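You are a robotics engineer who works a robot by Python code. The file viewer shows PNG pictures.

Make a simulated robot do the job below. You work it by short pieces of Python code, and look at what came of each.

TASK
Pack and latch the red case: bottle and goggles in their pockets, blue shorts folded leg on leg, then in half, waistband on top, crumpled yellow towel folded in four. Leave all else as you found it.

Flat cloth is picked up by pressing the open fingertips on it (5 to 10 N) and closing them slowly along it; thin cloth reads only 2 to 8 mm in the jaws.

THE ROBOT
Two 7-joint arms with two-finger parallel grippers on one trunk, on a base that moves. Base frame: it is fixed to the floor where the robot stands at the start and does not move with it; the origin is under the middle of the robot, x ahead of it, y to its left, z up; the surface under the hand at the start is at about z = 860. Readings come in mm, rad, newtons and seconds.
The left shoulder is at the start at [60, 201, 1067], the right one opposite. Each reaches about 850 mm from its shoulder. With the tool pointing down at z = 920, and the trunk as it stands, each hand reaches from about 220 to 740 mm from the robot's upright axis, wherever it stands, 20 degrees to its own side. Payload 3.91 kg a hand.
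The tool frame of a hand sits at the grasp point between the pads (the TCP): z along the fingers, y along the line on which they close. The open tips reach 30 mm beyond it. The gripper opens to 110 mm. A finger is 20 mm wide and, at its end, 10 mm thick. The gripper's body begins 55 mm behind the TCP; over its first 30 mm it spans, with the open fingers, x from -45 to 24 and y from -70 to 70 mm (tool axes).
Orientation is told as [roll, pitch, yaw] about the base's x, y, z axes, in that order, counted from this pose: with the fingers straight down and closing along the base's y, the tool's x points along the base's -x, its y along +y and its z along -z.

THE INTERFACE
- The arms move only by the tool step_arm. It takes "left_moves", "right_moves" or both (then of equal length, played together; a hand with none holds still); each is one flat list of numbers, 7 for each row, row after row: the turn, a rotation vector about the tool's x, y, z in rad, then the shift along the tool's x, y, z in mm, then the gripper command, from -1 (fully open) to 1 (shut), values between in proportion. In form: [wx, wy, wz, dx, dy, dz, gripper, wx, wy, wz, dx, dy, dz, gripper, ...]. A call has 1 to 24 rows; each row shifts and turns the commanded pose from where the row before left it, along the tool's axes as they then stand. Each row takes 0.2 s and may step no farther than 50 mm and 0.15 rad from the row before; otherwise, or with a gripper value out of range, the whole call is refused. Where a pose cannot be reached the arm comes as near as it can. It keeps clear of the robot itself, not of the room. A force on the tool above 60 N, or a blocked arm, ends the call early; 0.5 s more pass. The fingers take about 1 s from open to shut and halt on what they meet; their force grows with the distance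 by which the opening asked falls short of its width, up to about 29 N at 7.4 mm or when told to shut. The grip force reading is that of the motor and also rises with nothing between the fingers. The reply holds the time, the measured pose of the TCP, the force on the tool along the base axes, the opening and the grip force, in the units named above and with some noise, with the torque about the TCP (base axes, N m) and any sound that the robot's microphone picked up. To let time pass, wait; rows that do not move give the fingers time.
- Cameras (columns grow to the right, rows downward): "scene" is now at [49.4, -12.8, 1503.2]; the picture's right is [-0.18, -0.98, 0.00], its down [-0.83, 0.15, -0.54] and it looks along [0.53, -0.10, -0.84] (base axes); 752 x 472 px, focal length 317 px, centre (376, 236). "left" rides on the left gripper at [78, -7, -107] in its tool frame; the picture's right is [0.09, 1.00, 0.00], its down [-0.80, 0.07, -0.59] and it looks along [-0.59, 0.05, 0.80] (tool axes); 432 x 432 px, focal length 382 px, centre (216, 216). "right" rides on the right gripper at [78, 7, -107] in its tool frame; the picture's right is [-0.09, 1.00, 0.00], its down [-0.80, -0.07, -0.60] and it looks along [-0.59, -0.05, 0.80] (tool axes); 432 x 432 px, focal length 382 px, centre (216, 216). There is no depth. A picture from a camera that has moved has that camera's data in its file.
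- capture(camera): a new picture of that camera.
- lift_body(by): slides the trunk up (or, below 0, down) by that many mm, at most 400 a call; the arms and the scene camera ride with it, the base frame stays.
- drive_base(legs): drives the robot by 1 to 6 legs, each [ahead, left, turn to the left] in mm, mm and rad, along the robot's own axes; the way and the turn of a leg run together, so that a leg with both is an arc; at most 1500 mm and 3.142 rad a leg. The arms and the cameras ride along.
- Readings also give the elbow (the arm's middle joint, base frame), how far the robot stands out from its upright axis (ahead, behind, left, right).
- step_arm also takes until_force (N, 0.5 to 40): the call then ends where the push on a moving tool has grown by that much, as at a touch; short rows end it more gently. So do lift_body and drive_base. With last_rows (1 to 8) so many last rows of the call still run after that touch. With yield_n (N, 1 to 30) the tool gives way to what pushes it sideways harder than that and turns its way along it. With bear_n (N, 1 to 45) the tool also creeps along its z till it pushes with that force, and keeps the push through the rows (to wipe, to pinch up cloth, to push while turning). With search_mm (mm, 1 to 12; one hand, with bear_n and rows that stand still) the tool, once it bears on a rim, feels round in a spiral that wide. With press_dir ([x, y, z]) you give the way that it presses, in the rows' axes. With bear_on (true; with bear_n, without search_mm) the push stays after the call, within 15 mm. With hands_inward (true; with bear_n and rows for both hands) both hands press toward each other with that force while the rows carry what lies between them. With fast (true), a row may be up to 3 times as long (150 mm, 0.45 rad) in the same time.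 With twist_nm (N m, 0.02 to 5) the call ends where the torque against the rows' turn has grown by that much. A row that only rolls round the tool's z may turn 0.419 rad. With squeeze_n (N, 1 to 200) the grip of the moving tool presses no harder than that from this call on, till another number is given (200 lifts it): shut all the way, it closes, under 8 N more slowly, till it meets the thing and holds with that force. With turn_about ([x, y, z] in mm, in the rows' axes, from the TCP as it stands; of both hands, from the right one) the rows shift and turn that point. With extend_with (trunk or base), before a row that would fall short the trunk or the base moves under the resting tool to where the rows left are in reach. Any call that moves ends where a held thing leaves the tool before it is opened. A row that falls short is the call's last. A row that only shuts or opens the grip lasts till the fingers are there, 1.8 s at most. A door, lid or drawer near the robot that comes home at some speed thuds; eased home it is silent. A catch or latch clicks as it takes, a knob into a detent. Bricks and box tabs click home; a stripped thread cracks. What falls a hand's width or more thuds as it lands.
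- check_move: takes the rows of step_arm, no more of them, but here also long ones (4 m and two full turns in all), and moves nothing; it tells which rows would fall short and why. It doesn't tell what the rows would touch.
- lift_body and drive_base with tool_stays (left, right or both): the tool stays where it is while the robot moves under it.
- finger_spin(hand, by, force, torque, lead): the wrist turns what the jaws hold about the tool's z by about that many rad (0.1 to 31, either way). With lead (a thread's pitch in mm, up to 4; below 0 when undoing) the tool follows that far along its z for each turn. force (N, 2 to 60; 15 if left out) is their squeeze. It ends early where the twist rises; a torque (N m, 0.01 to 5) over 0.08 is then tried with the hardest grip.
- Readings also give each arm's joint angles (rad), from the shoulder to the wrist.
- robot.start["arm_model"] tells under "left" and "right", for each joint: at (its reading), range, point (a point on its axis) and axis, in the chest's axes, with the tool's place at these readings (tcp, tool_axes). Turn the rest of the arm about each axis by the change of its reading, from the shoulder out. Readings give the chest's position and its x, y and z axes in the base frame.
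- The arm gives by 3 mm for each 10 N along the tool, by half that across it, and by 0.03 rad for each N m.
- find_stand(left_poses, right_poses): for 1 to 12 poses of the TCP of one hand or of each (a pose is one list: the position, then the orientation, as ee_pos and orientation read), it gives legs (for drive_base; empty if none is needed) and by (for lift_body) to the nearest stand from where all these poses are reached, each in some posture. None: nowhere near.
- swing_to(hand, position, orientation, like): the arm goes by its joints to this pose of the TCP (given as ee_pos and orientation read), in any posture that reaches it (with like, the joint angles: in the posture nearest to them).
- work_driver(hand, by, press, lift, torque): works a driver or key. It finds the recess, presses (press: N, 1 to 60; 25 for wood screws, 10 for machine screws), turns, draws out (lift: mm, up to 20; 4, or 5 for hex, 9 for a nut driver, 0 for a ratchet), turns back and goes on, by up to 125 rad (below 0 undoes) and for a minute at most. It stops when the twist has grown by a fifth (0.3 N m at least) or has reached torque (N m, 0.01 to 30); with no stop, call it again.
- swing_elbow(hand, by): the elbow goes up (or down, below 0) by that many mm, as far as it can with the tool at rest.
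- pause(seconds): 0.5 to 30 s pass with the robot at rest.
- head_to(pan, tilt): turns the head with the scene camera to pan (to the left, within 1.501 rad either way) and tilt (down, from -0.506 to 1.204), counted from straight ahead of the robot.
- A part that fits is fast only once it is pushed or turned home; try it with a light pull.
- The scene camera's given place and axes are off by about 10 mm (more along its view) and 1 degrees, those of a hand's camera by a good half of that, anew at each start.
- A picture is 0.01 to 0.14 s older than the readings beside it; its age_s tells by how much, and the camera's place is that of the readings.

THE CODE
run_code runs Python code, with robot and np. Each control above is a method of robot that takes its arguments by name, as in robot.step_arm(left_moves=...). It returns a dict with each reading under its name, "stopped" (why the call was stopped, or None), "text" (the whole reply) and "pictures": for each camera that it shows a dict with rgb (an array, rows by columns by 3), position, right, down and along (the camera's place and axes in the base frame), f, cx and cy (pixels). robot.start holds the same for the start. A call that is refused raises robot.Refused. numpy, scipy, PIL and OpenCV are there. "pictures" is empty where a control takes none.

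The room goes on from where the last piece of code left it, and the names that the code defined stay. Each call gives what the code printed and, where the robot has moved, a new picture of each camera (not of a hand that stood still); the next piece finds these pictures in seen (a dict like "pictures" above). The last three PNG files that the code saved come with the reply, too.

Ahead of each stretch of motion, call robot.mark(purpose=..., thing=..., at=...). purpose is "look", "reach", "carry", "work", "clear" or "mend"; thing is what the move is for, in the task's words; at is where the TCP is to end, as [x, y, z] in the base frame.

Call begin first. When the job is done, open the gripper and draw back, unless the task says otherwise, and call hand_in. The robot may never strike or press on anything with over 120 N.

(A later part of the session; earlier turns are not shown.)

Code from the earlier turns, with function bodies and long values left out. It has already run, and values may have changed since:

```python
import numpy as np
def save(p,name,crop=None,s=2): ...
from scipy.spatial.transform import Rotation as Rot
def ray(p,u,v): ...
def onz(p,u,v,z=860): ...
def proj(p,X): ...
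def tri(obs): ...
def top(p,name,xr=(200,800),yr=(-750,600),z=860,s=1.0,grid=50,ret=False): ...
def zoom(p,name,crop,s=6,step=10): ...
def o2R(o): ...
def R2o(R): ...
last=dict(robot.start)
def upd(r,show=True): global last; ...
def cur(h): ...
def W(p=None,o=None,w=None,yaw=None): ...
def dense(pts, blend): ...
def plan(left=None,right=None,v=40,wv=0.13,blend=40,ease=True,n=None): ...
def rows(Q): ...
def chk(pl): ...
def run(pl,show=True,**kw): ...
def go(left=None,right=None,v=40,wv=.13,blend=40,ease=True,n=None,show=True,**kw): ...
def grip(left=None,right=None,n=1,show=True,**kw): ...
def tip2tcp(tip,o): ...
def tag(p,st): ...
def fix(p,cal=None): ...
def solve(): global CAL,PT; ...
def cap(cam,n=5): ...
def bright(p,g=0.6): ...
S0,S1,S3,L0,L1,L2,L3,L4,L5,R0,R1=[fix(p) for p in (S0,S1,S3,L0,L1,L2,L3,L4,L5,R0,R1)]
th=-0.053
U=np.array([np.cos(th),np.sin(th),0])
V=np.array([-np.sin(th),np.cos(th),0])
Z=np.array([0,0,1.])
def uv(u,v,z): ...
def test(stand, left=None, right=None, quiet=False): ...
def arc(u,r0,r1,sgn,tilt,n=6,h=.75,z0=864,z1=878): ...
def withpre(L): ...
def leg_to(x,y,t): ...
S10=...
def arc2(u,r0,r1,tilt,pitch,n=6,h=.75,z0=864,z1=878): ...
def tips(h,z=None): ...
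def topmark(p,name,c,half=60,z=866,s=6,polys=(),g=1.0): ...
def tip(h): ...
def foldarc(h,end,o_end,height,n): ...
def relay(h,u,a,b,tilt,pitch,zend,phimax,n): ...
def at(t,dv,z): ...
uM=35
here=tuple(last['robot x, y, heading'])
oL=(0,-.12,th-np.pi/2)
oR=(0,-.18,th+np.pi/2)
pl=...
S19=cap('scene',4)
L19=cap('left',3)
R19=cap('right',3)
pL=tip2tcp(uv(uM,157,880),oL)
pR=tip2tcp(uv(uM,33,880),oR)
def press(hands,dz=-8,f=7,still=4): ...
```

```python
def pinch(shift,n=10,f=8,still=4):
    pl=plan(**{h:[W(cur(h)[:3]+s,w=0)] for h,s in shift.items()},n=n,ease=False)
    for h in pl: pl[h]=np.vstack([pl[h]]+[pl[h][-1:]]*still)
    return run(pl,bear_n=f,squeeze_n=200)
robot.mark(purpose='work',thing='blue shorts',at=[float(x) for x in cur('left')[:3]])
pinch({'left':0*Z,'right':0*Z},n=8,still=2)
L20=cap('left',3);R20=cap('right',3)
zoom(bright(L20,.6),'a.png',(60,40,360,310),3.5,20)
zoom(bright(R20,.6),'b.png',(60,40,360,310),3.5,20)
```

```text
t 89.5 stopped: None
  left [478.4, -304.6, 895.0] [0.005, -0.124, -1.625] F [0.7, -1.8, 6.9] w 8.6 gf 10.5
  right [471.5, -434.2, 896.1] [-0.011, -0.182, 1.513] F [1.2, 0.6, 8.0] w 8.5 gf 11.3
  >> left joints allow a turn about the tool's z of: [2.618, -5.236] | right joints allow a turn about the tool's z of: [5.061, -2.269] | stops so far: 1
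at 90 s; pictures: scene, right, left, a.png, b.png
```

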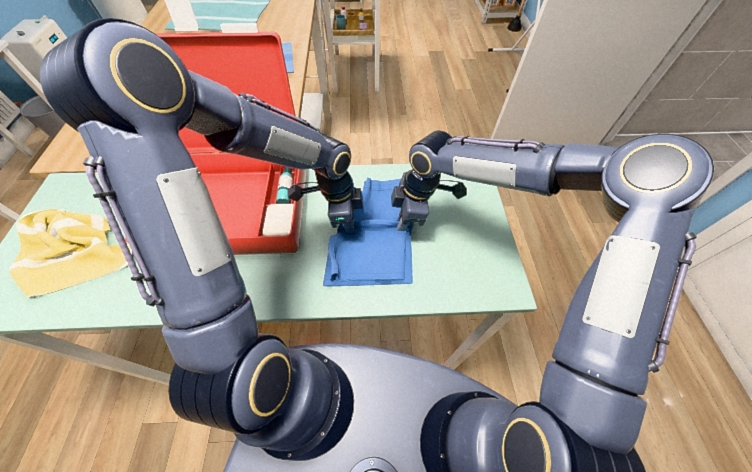

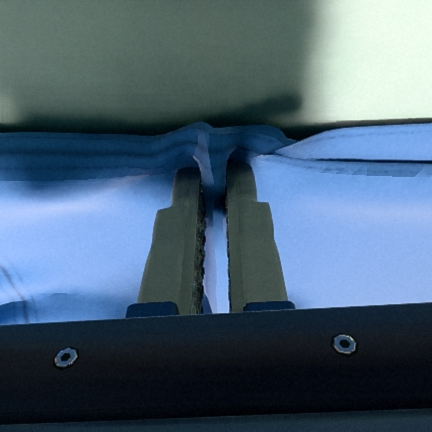

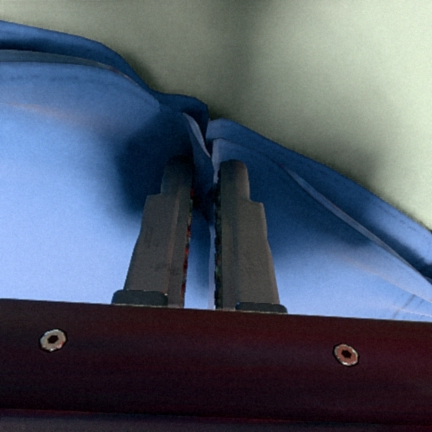

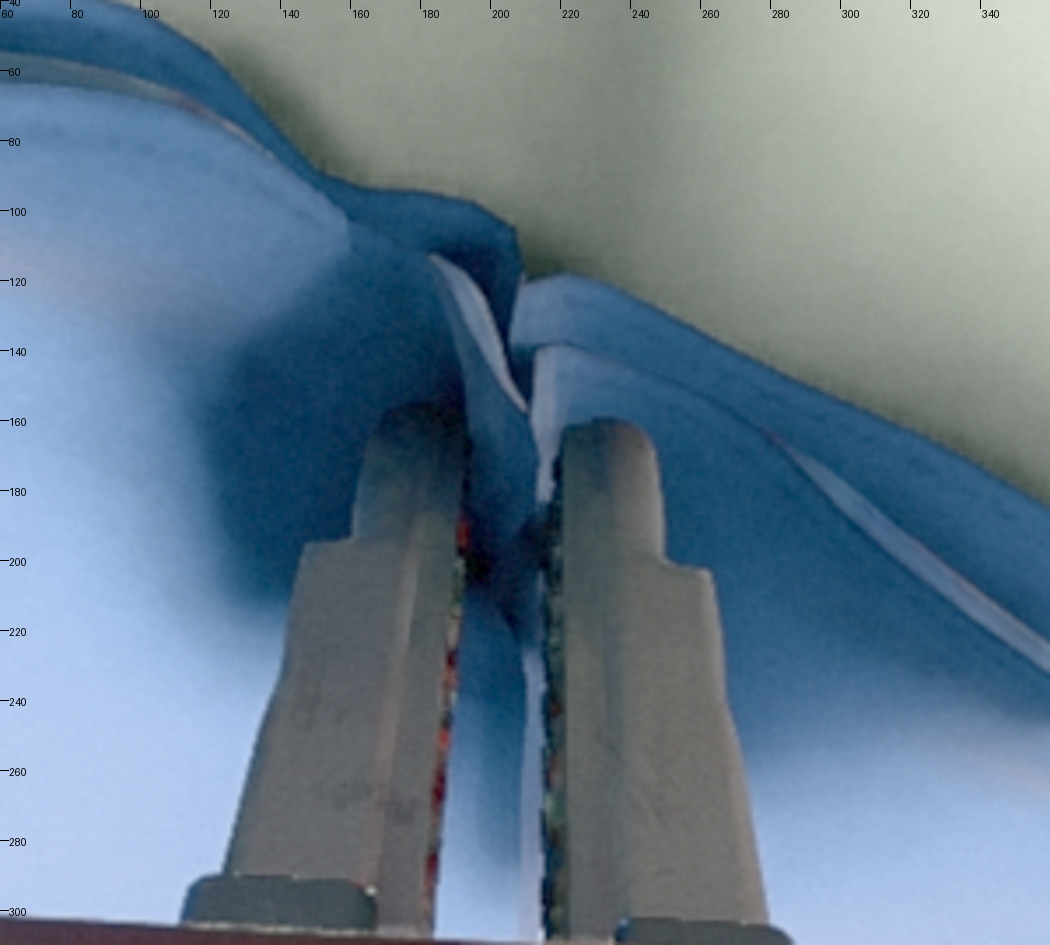

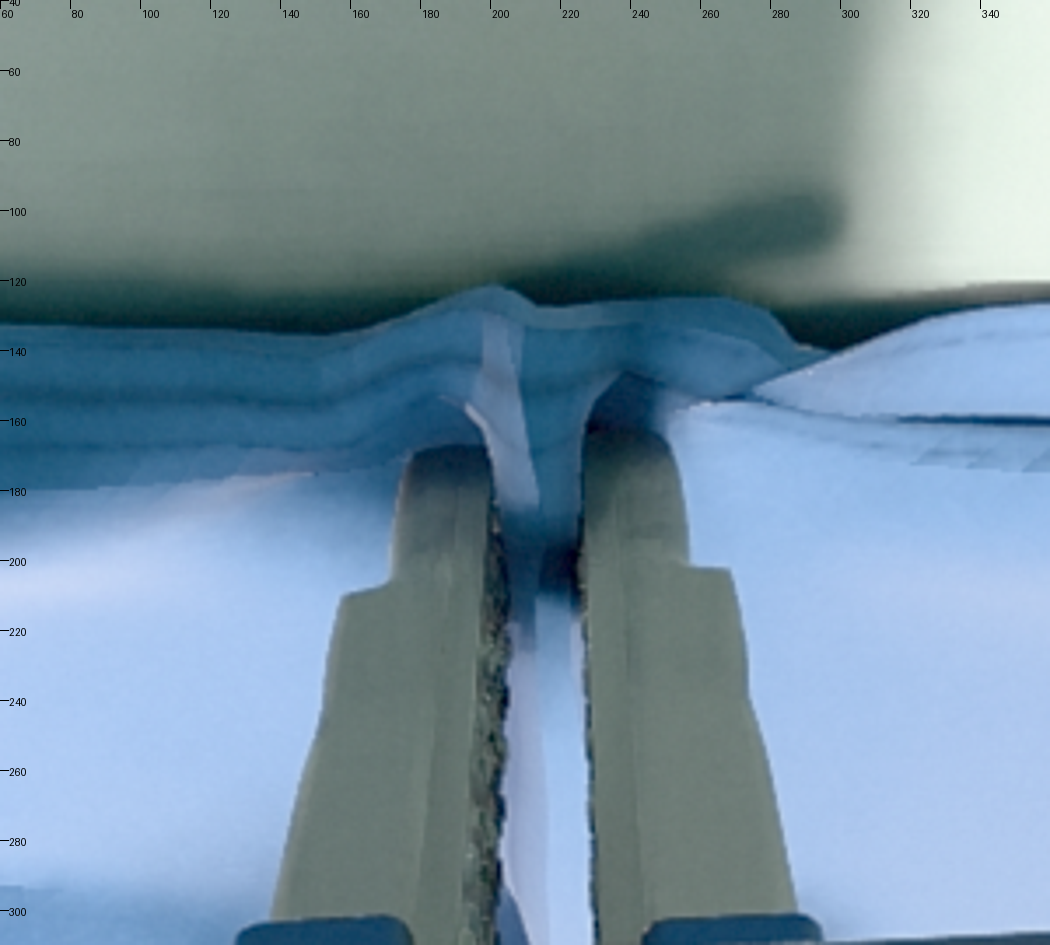

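```python
a=cur('left');b=cur('right')
robot.mark(purpose='carry',thing='blue shorts',at=[float(x) for x in a[:3]+55*Z])
go(left=[W(a[:3]+55*Z)],right=[W(b[:3]+55*Z)],v=16)
L21=cap('left',3);R21=cap('right',3)
zoom(bright(L21,.6),'a.png',(0,0,432,310),2.6,20)
zoom(bright(R21,.6),'b.png',(0,0,432,310),2.6,20)
```

```text
t 91.6 stopped: None
  left [477.8, -303.5, 946.3] [0.0, -0.122, -1.625] F [-0.3, -1.4, -0.6] w 8.3 gf 9.5
  right [471.2, -433.7, 947.2] [-0.005, -0.178, 1.513] F [0.2, 1.3, -0.9] w 7.9 gf 10.5
  >> left joints allow a turn about the tool's z of: [2.618, -5.236] | right joints allow a turn about the tool's z of: [5.061, -2.269] | stops so far: 1
at 92 s; pictures: scene, right, left, a.png, b.png
```

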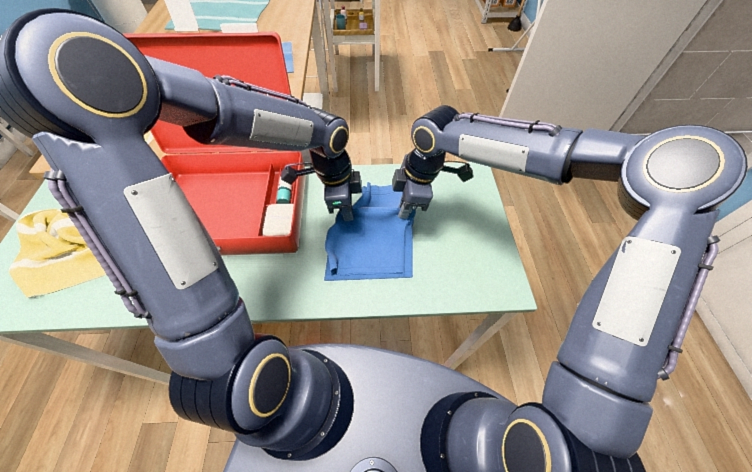

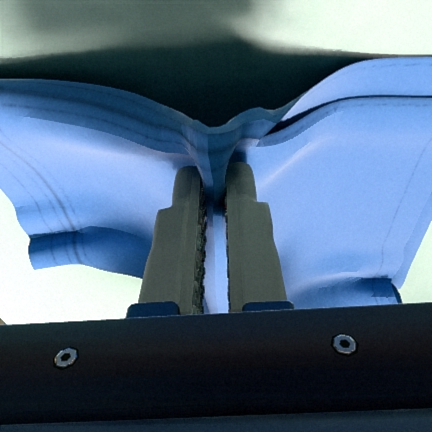

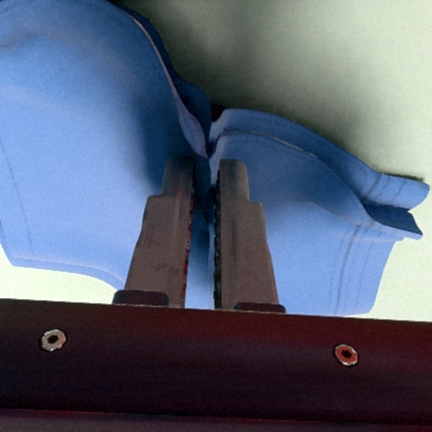

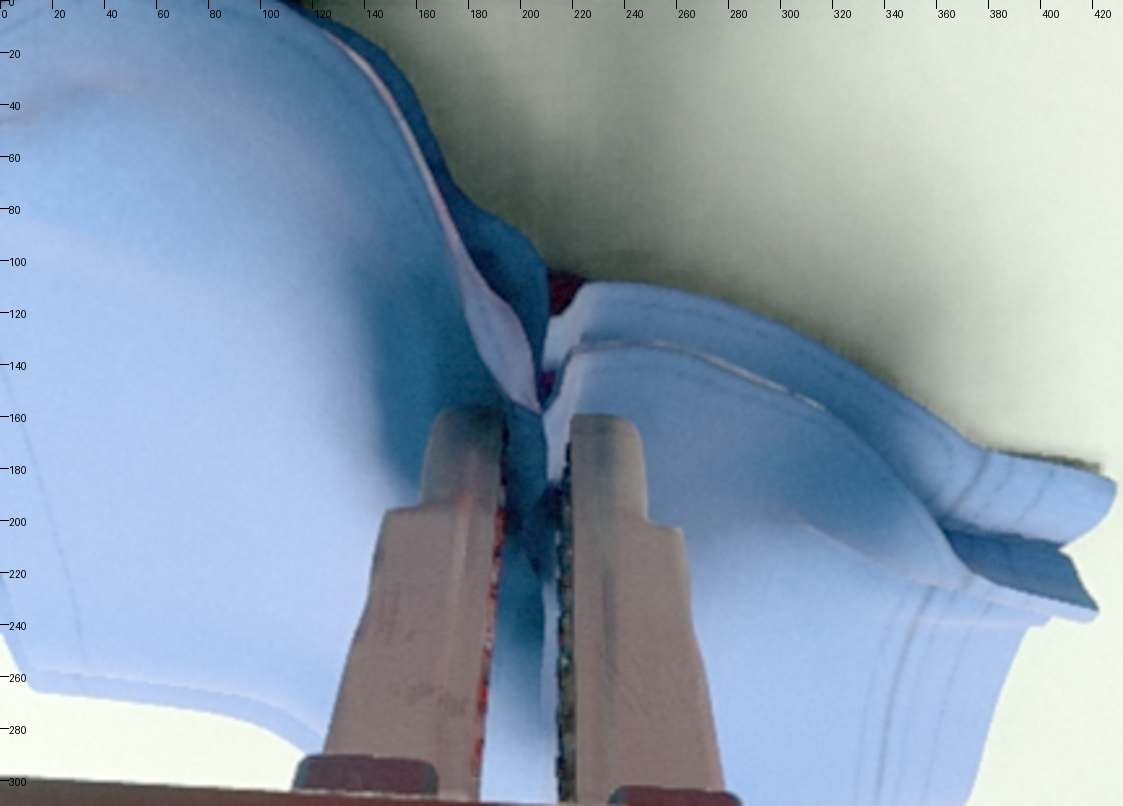

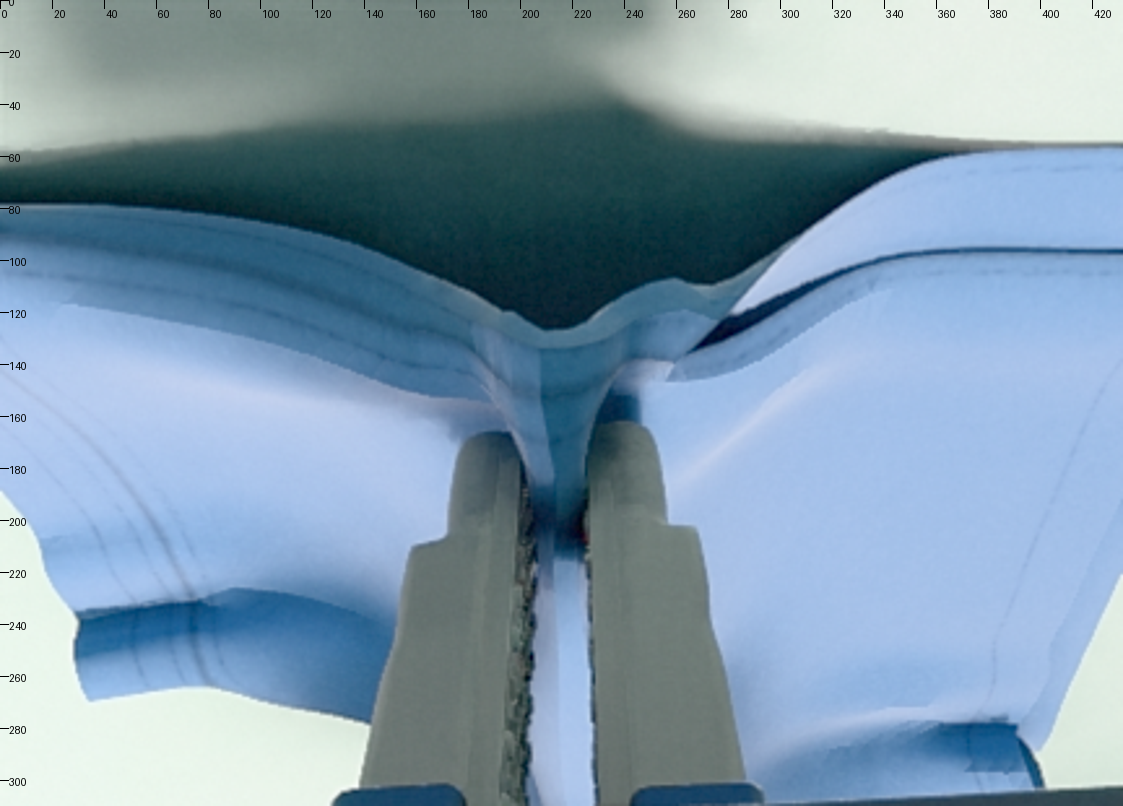

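```python
a=cur('left');b=cur('right')
robot.mark(purpose='carry',thing='blue shorts',at=[float(x) for x in a[:3]+195*Z])
pl=plan(left=[W(a[:3]+195*Z)],right=[W(b[:3]+195*Z)],v=26)
chk(pl);run(pl)
S22=cap('scene',4);L22=cap('left',3);R22=cap('right',3)
zoom(bright(L22,.6),'a.png',(0,0,432,310),2.6,20)
zoom(bright(R22,.6),'b.png',(0,0,432,310),2.6,20)
zoom(S22,'c.png',(280,110,470,270),6,20)
```

```text
rows 9 every row is in reach
t 93.8 stopped: None
  left [476.9, -304.2, 1142.2] [0.0, -0.124, -1.625] F [0.0, -1.4, -0.9] w 8.3 gf 9.7
  right [471.9, -434.4, 1142.0] [-0.003, -0.178, 1.513] F [0.0, 0.9, -1.0] w 7.9 gf 10.1
  >> left joints allow a turn about the tool's z of: [2.094, -4.014] | right joints allow a turn about the tool's z of: [4.189, -2.269] | stops so far: 1
at 95 s; pictures: scene, right, left, a.png, b.png, c.png
```

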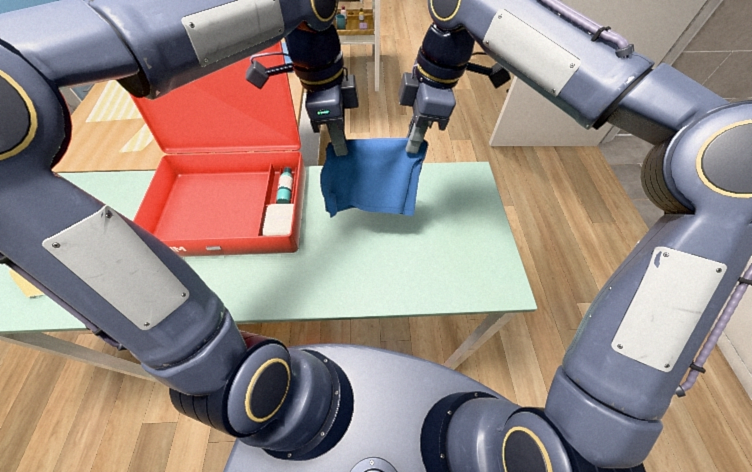

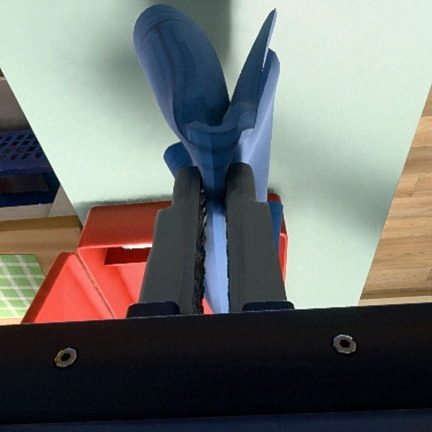

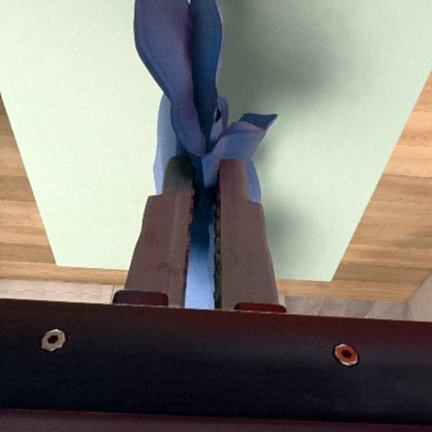

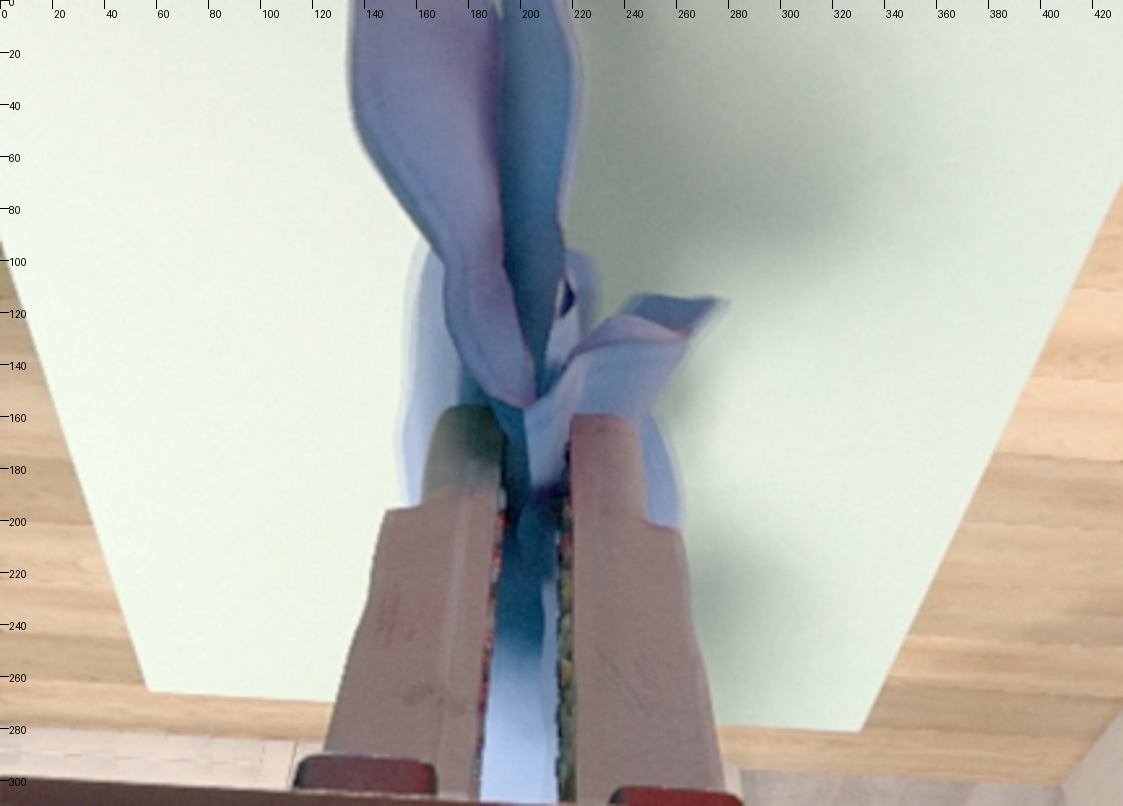

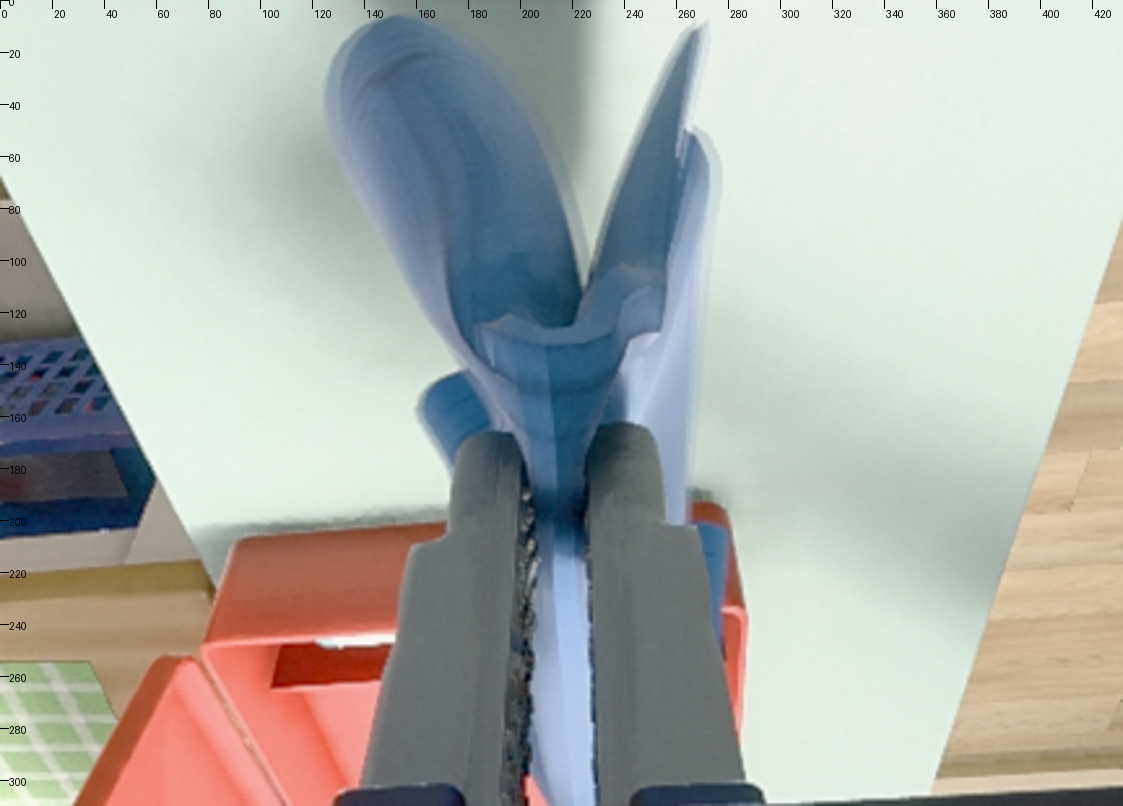

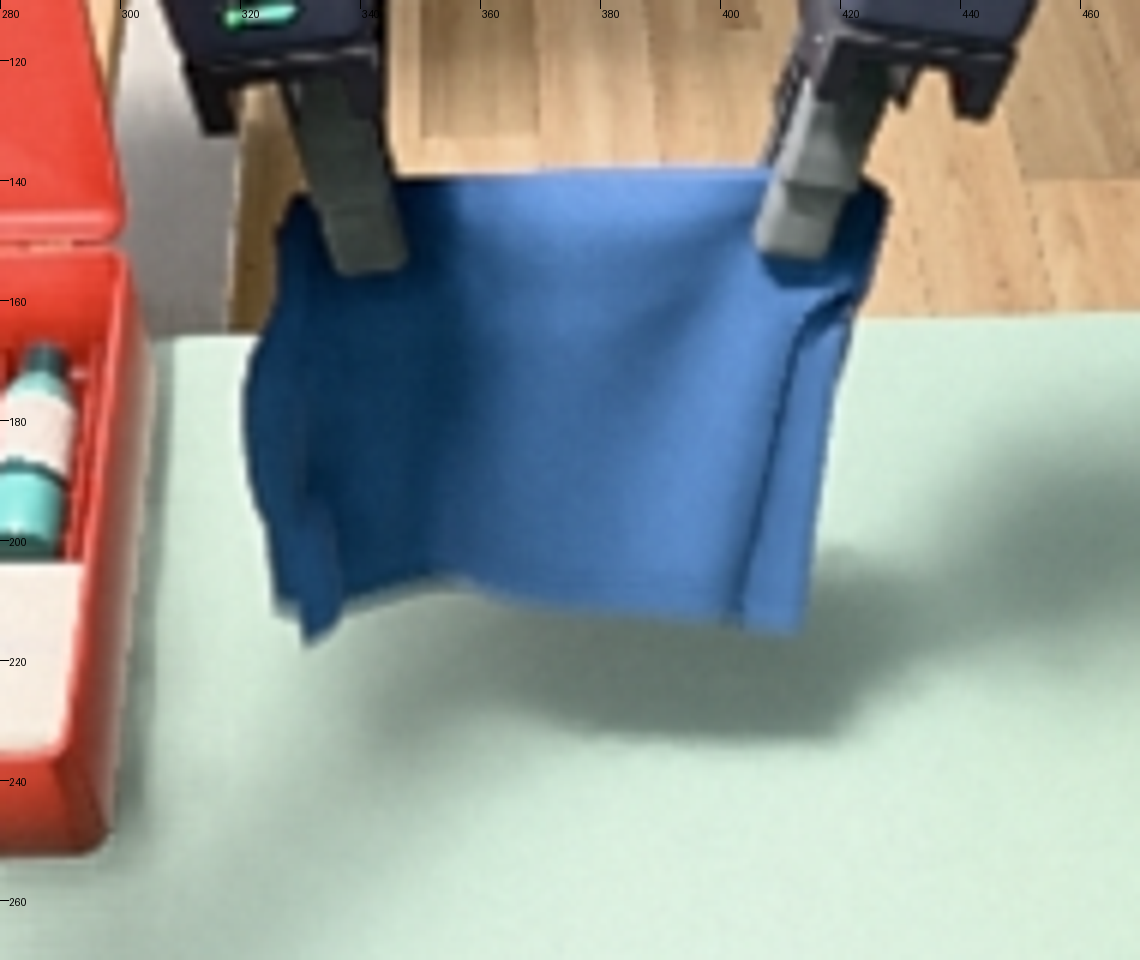

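```python
def onplane(p,u,v,X0,n):
    o,d=ray(p,u,v);return o+d*((np.array(X0)-o)@n)/(d@n)
mid=(tip('left')+tip('right'))/2
print(mid,[onplane(S22,u,v,mid-20*U,U).round(0) for u,v in [(413,215),(331,217),(355,206),(321,178),(428,143)]])
sep=np.linalg.norm(tip('left')-tip('right'));print(sep)
def pair(x,yc,z,tilt,sep=sep,w=0):
    # tips' midpoint, both hands leaning toward the robot by tilt
    T=Rot.from_rotvec(-tilt*V).as_matrix();m=np.array([x,yc,z],float);out=[]
    for s,o in ((1,oL),(-1,oR)):
        oo=R2o(T@o2R(o));out.append((tip2tcp(m+s*sep/2*V,oo),tuple(oo),w))
    return out
yc=lambda x: 11-(x-560)*0.053
LD=[(560,1100,.15),(655,1060,.25),(662,1008,.25),(620,1000,.28),(570,972,.3),(525,932,.33),(500,898,.35)]
PP=[pair(x,yc(x),z,t) for x,z,t in LD]
for stand in [(5,0,-.052),(5,-30,-.052),(10,20,-.052)]:
    test(stand,[p[0] for p in PP],[p[1] for p in PP])
```

```text
[ 474.498 -368.504 1112.452] [array([ 450., -448.,  941.]), array([ 460., -269.,  943.]), array([ 457., -323.,  979.]), array([ 460., -264., 1065.]), array([ 450., -452., 1142.])]
121.27715608171454
(5, 0, -0.052) every row is in reach
(5, -30, -0.052) every row is in reach
(10, 20, -0.052) every row is in reach
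at 96 s; pictures: scene
```

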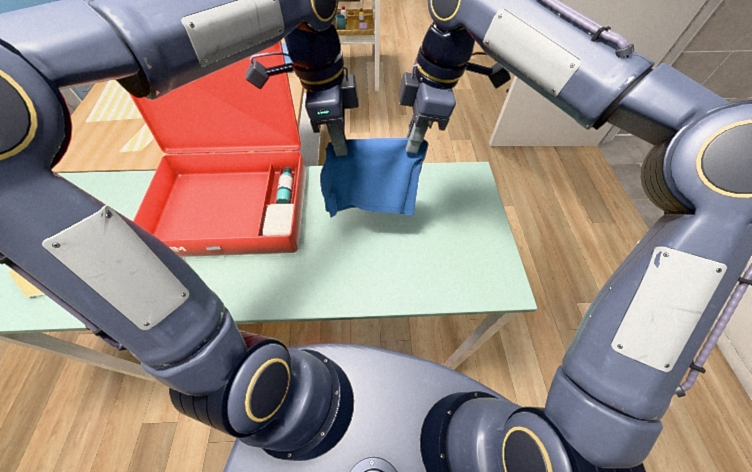

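```python
lg=leg_to(-3,20,-.052);print(lg)
robot.mark(purpose='carry',thing='blue shorts',at=[450.,170.,1142.])
upd(robot.drive_base(legs=[lg]))
upd(robot.head_to(pan=0.1,tilt=1.0),False)
print(last['robot x, y, heading'],tip('left'),tip('right'))
S23=cap('scene',4)
```

```text
[-70.80707851880575, 341.0290588065434, 0.268]
t 98.8 stopped: None
  left [448.2, 155.6, 1141.6] [0.0, -0.119, -1.363] F [0.1, -0.5, -1.0] w 8.1 gf 9.0
  right [476.1, 28.8, 1141.4] [-0.003, -0.178, 1.782] F [0.1, 0.3, -1.0] w 7.9 gf 9.5
  >> stops so far: 1
[-7.1, 10.3, -0.058] [ 449.022  151.673 1111.805] [ 475.185   33.615 1111.874]
at 100 s; pictures: scene, right, left
```

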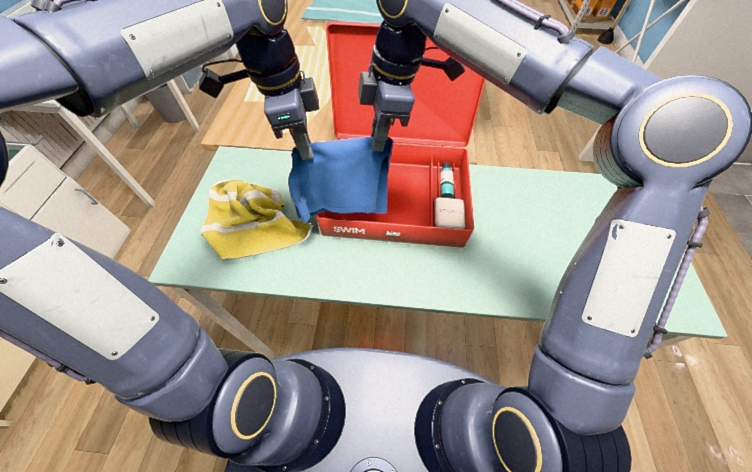

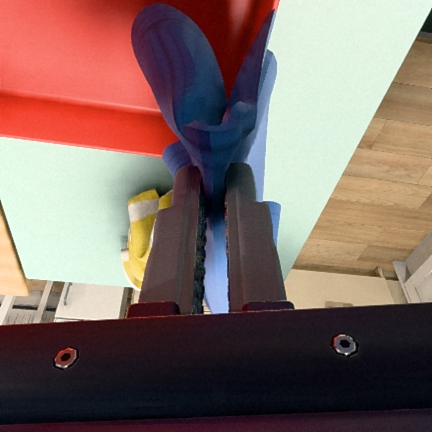

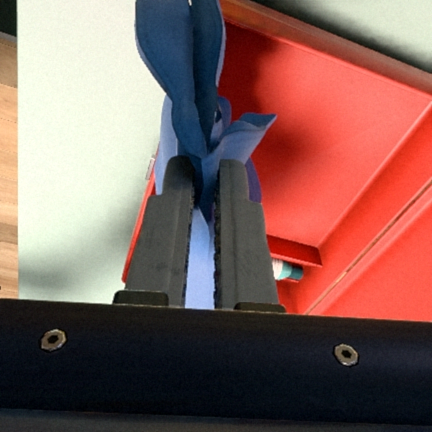

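```python
def gopair(L,**kw):
    PP=[pair(x,yc(x),z,t) for x,z,t in L]
    pl=plan(left=[W(p[0][0],p[0][1]) for p in PP],right=[W(p[1][0],p[1][1]) for p in PP],**kw)
    return pl
pl=gopair([(555,1112,.12),(600,1072,.2),(655,1040,.22),(658,1018,.22)],v=20,wv=.06,blend=25)
chk(pl)
robot.mark(purpose='carry',thing='blue shorts',at=[float(x) for x in pl['left'][-1,:3]])
run(pl)
S24=cap('scene',4);L24=cap('left',3);R24=cap('right',3)
zoom(bright(L24,.6),'a.png',(0,0,432,310),2.6,20)
zoom(bright(R24,.6),'b.png',(0,0,432,310),2.6,20)
zoom(S24,'c.png',(300,90,490,250),6,20)
```

```text
rows 15 every row is in reach
t 104.1 stopped: None
  left [654.8, 69.7, 1047.3] [0.218, -0.115, -1.651] F [0.3, 0.0, -0.6] w 7.9 gf 9.1
  right [647.7, -58.9, 1046.8] [-0.22, -0.178, 1.559] F [0.4, 0.5, -0.7] w 7.9 gf 9.6
  >> left joints allow a turn about the tool's z of: [1.92, -4.538] | right joints allow a turn about the tool's z of: [4.363, -2.094] | stops so far: 1
at 105 s; pictures: scene, right, left, a.png, b.png, c.png
```

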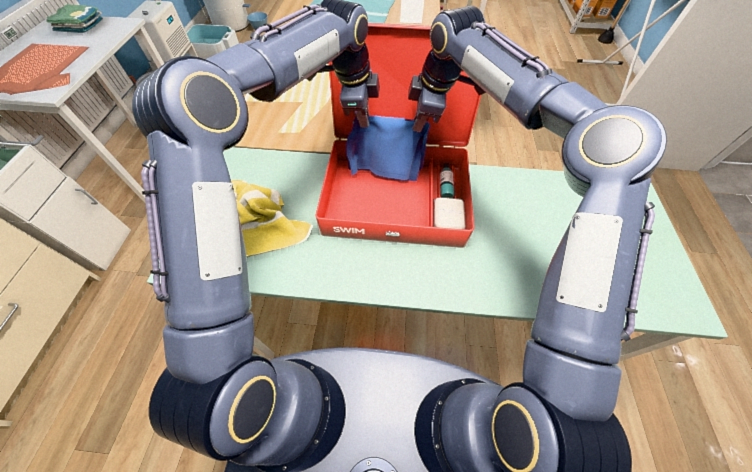

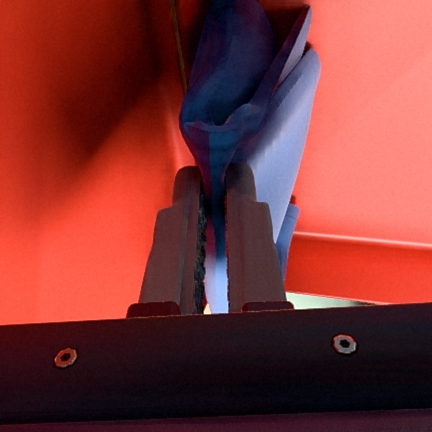

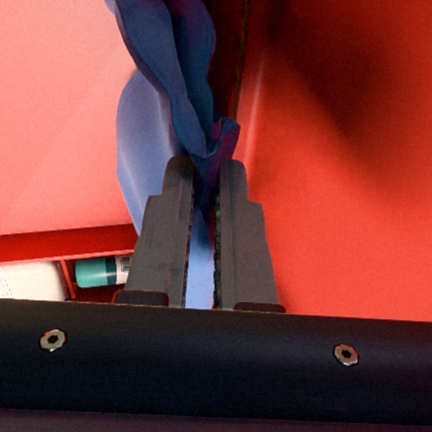

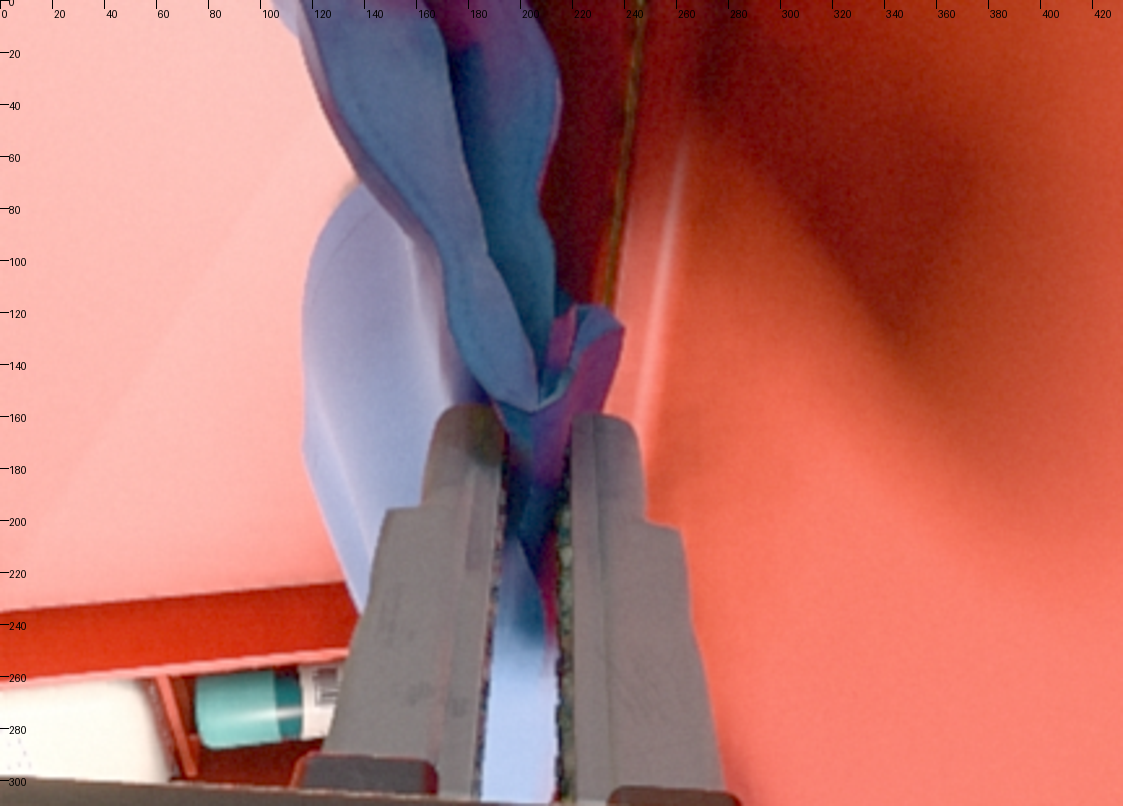

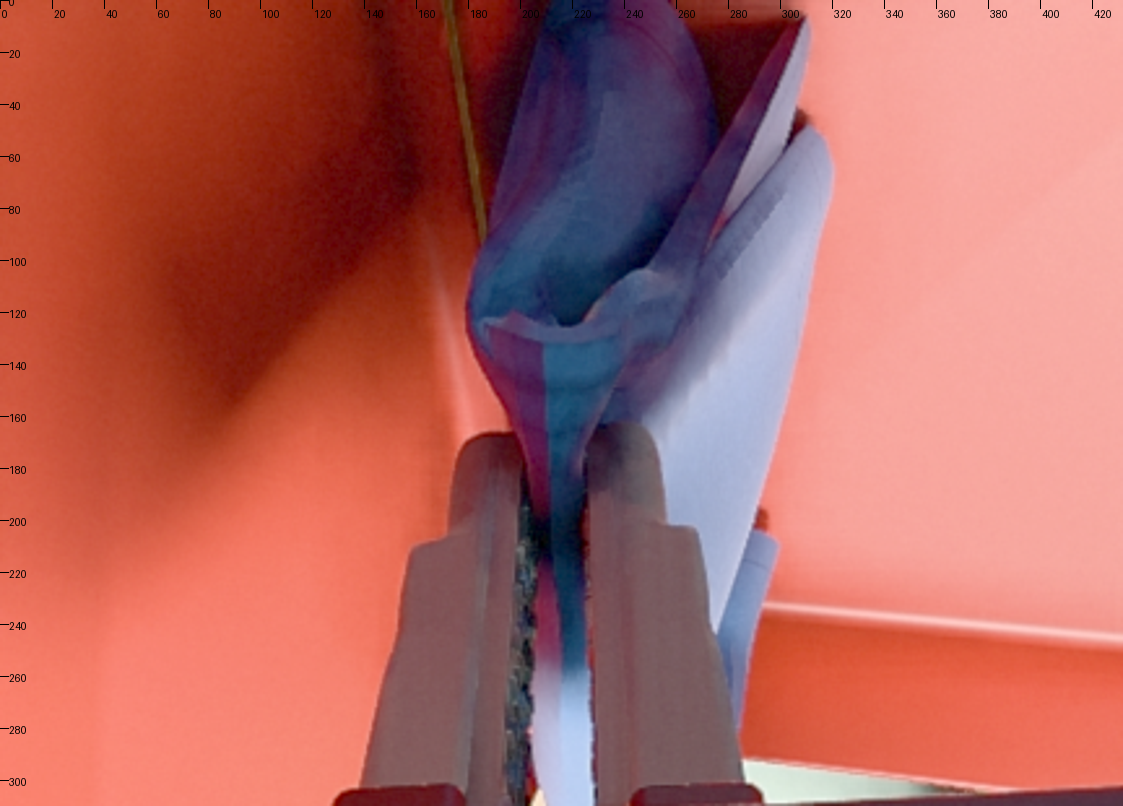

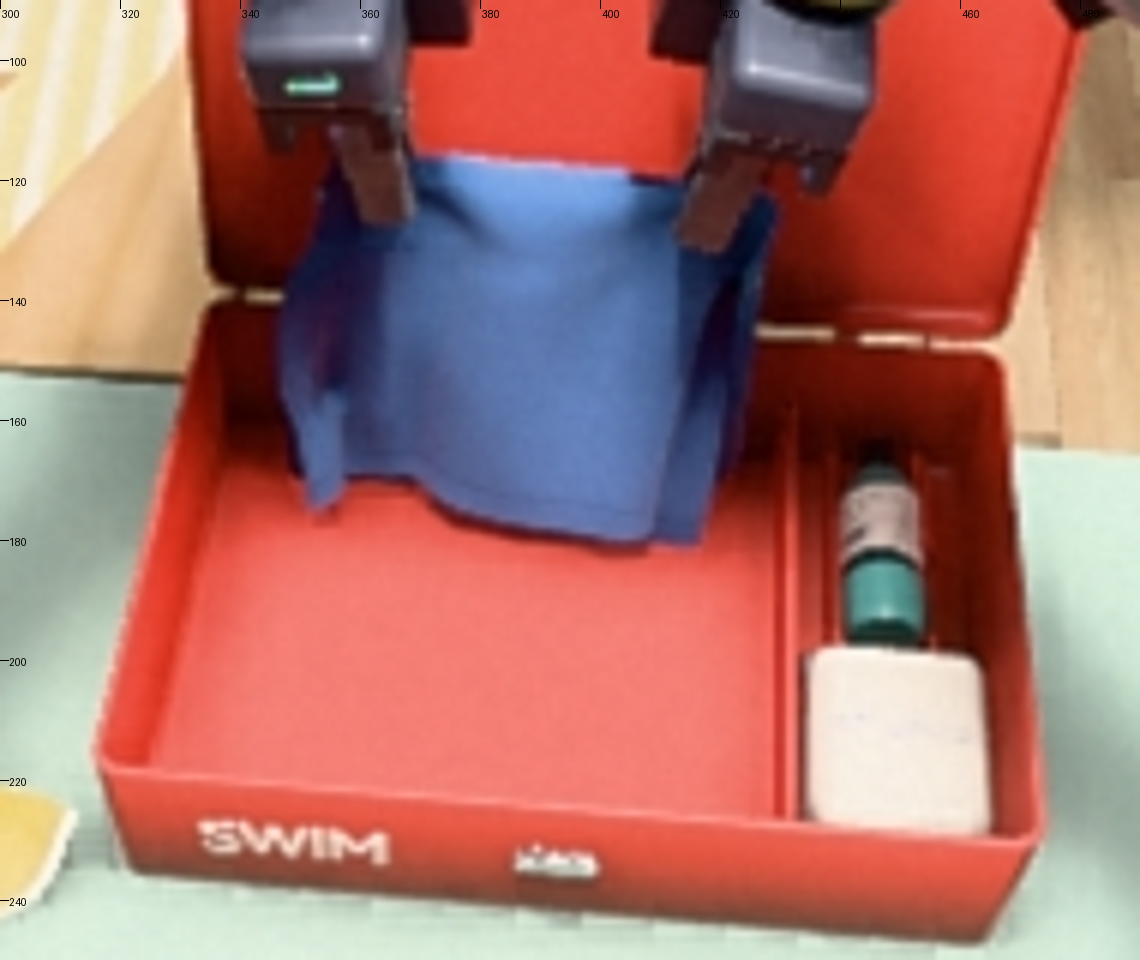

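```python
print(tri([(R24,309.5,7),(S24,416.5,181)]),tri([(R24,312,49),(S24,408.5,180.5)]),tri([(R24,293,204),(S24,353.5,175)]))
print(tip('left'),tip('right'))
top(bright(S24,.8),'a.png',xr=(420,720),yr=(-200,180),z=868,s=3,grid=20)
```

```text
(array([621.581, -69.757, 871.403]), [array([ 0.3, -0.7]), array([-0.1, -0.1])]) (array([618.332, -47.027, 876.696]), [array([ 1.3, -2.4]), array([-0.5, -0.4])]) (array([630.273,  98.911, 875.798]), [array([ 0.2, -0.3]), array([-0.1, -0.1])])
[ 660.998   65.83  1018.204] [ 654.308  -53.794 1017.986]
at 105 s; pictures: a.png
```

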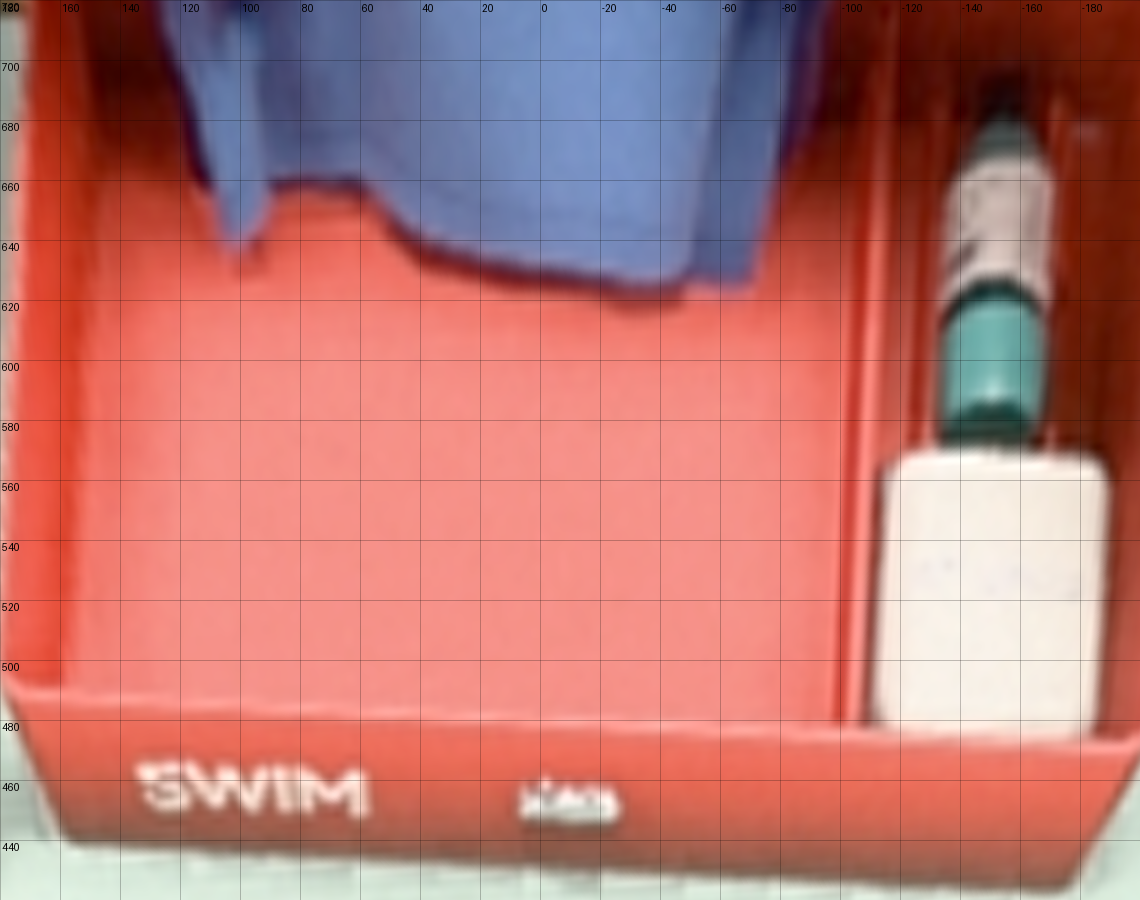

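```python
pl=gopair([(655,1003,.22),(620,999,.24),(575,984,.27),(530,949,.3),(499,910,.32),(491,895,.33)],v=13,wv=.06,blend=15)
chk(pl)
robot.mark(purpose='carry',thing='blue shorts',at=[float(x) for x in pl['left'][-1,:3]])
run(pl)
S25=cap('scene',4);L25=cap('left',3);R25=cap('right',3)
zoom(bright(L25,.6),'a.png',(0,0,432,310),2.6,20)
zoom(bright(R25,.6),'b.png',(0,0,432,310),2.6,20)
zoom(S25,'c.png',(300,110,490,260),6,20)
```

```text
rows 19 every row is in reach
t 108.9 stopped: None
  left [484.8, 78.9, 922.8] [0.337, -0.115, -1.66] F [0.4, -0.1, -0.4] w 7.9 gf 8.3
  right [478.8, -50.4, 922.9] [-0.335, -0.171, 1.576] F [0.4, 0.7, -0.8] w 7.9 gf 8.6
  >> left joints allow a turn about the tool's z of: [2.618, -5.411] | right joints allow a turn about the tool's z of: [5.236, -2.793] | stops so far: 1
at 110 s; pictures: scene, right, left, a.png, b.png, c.png
```

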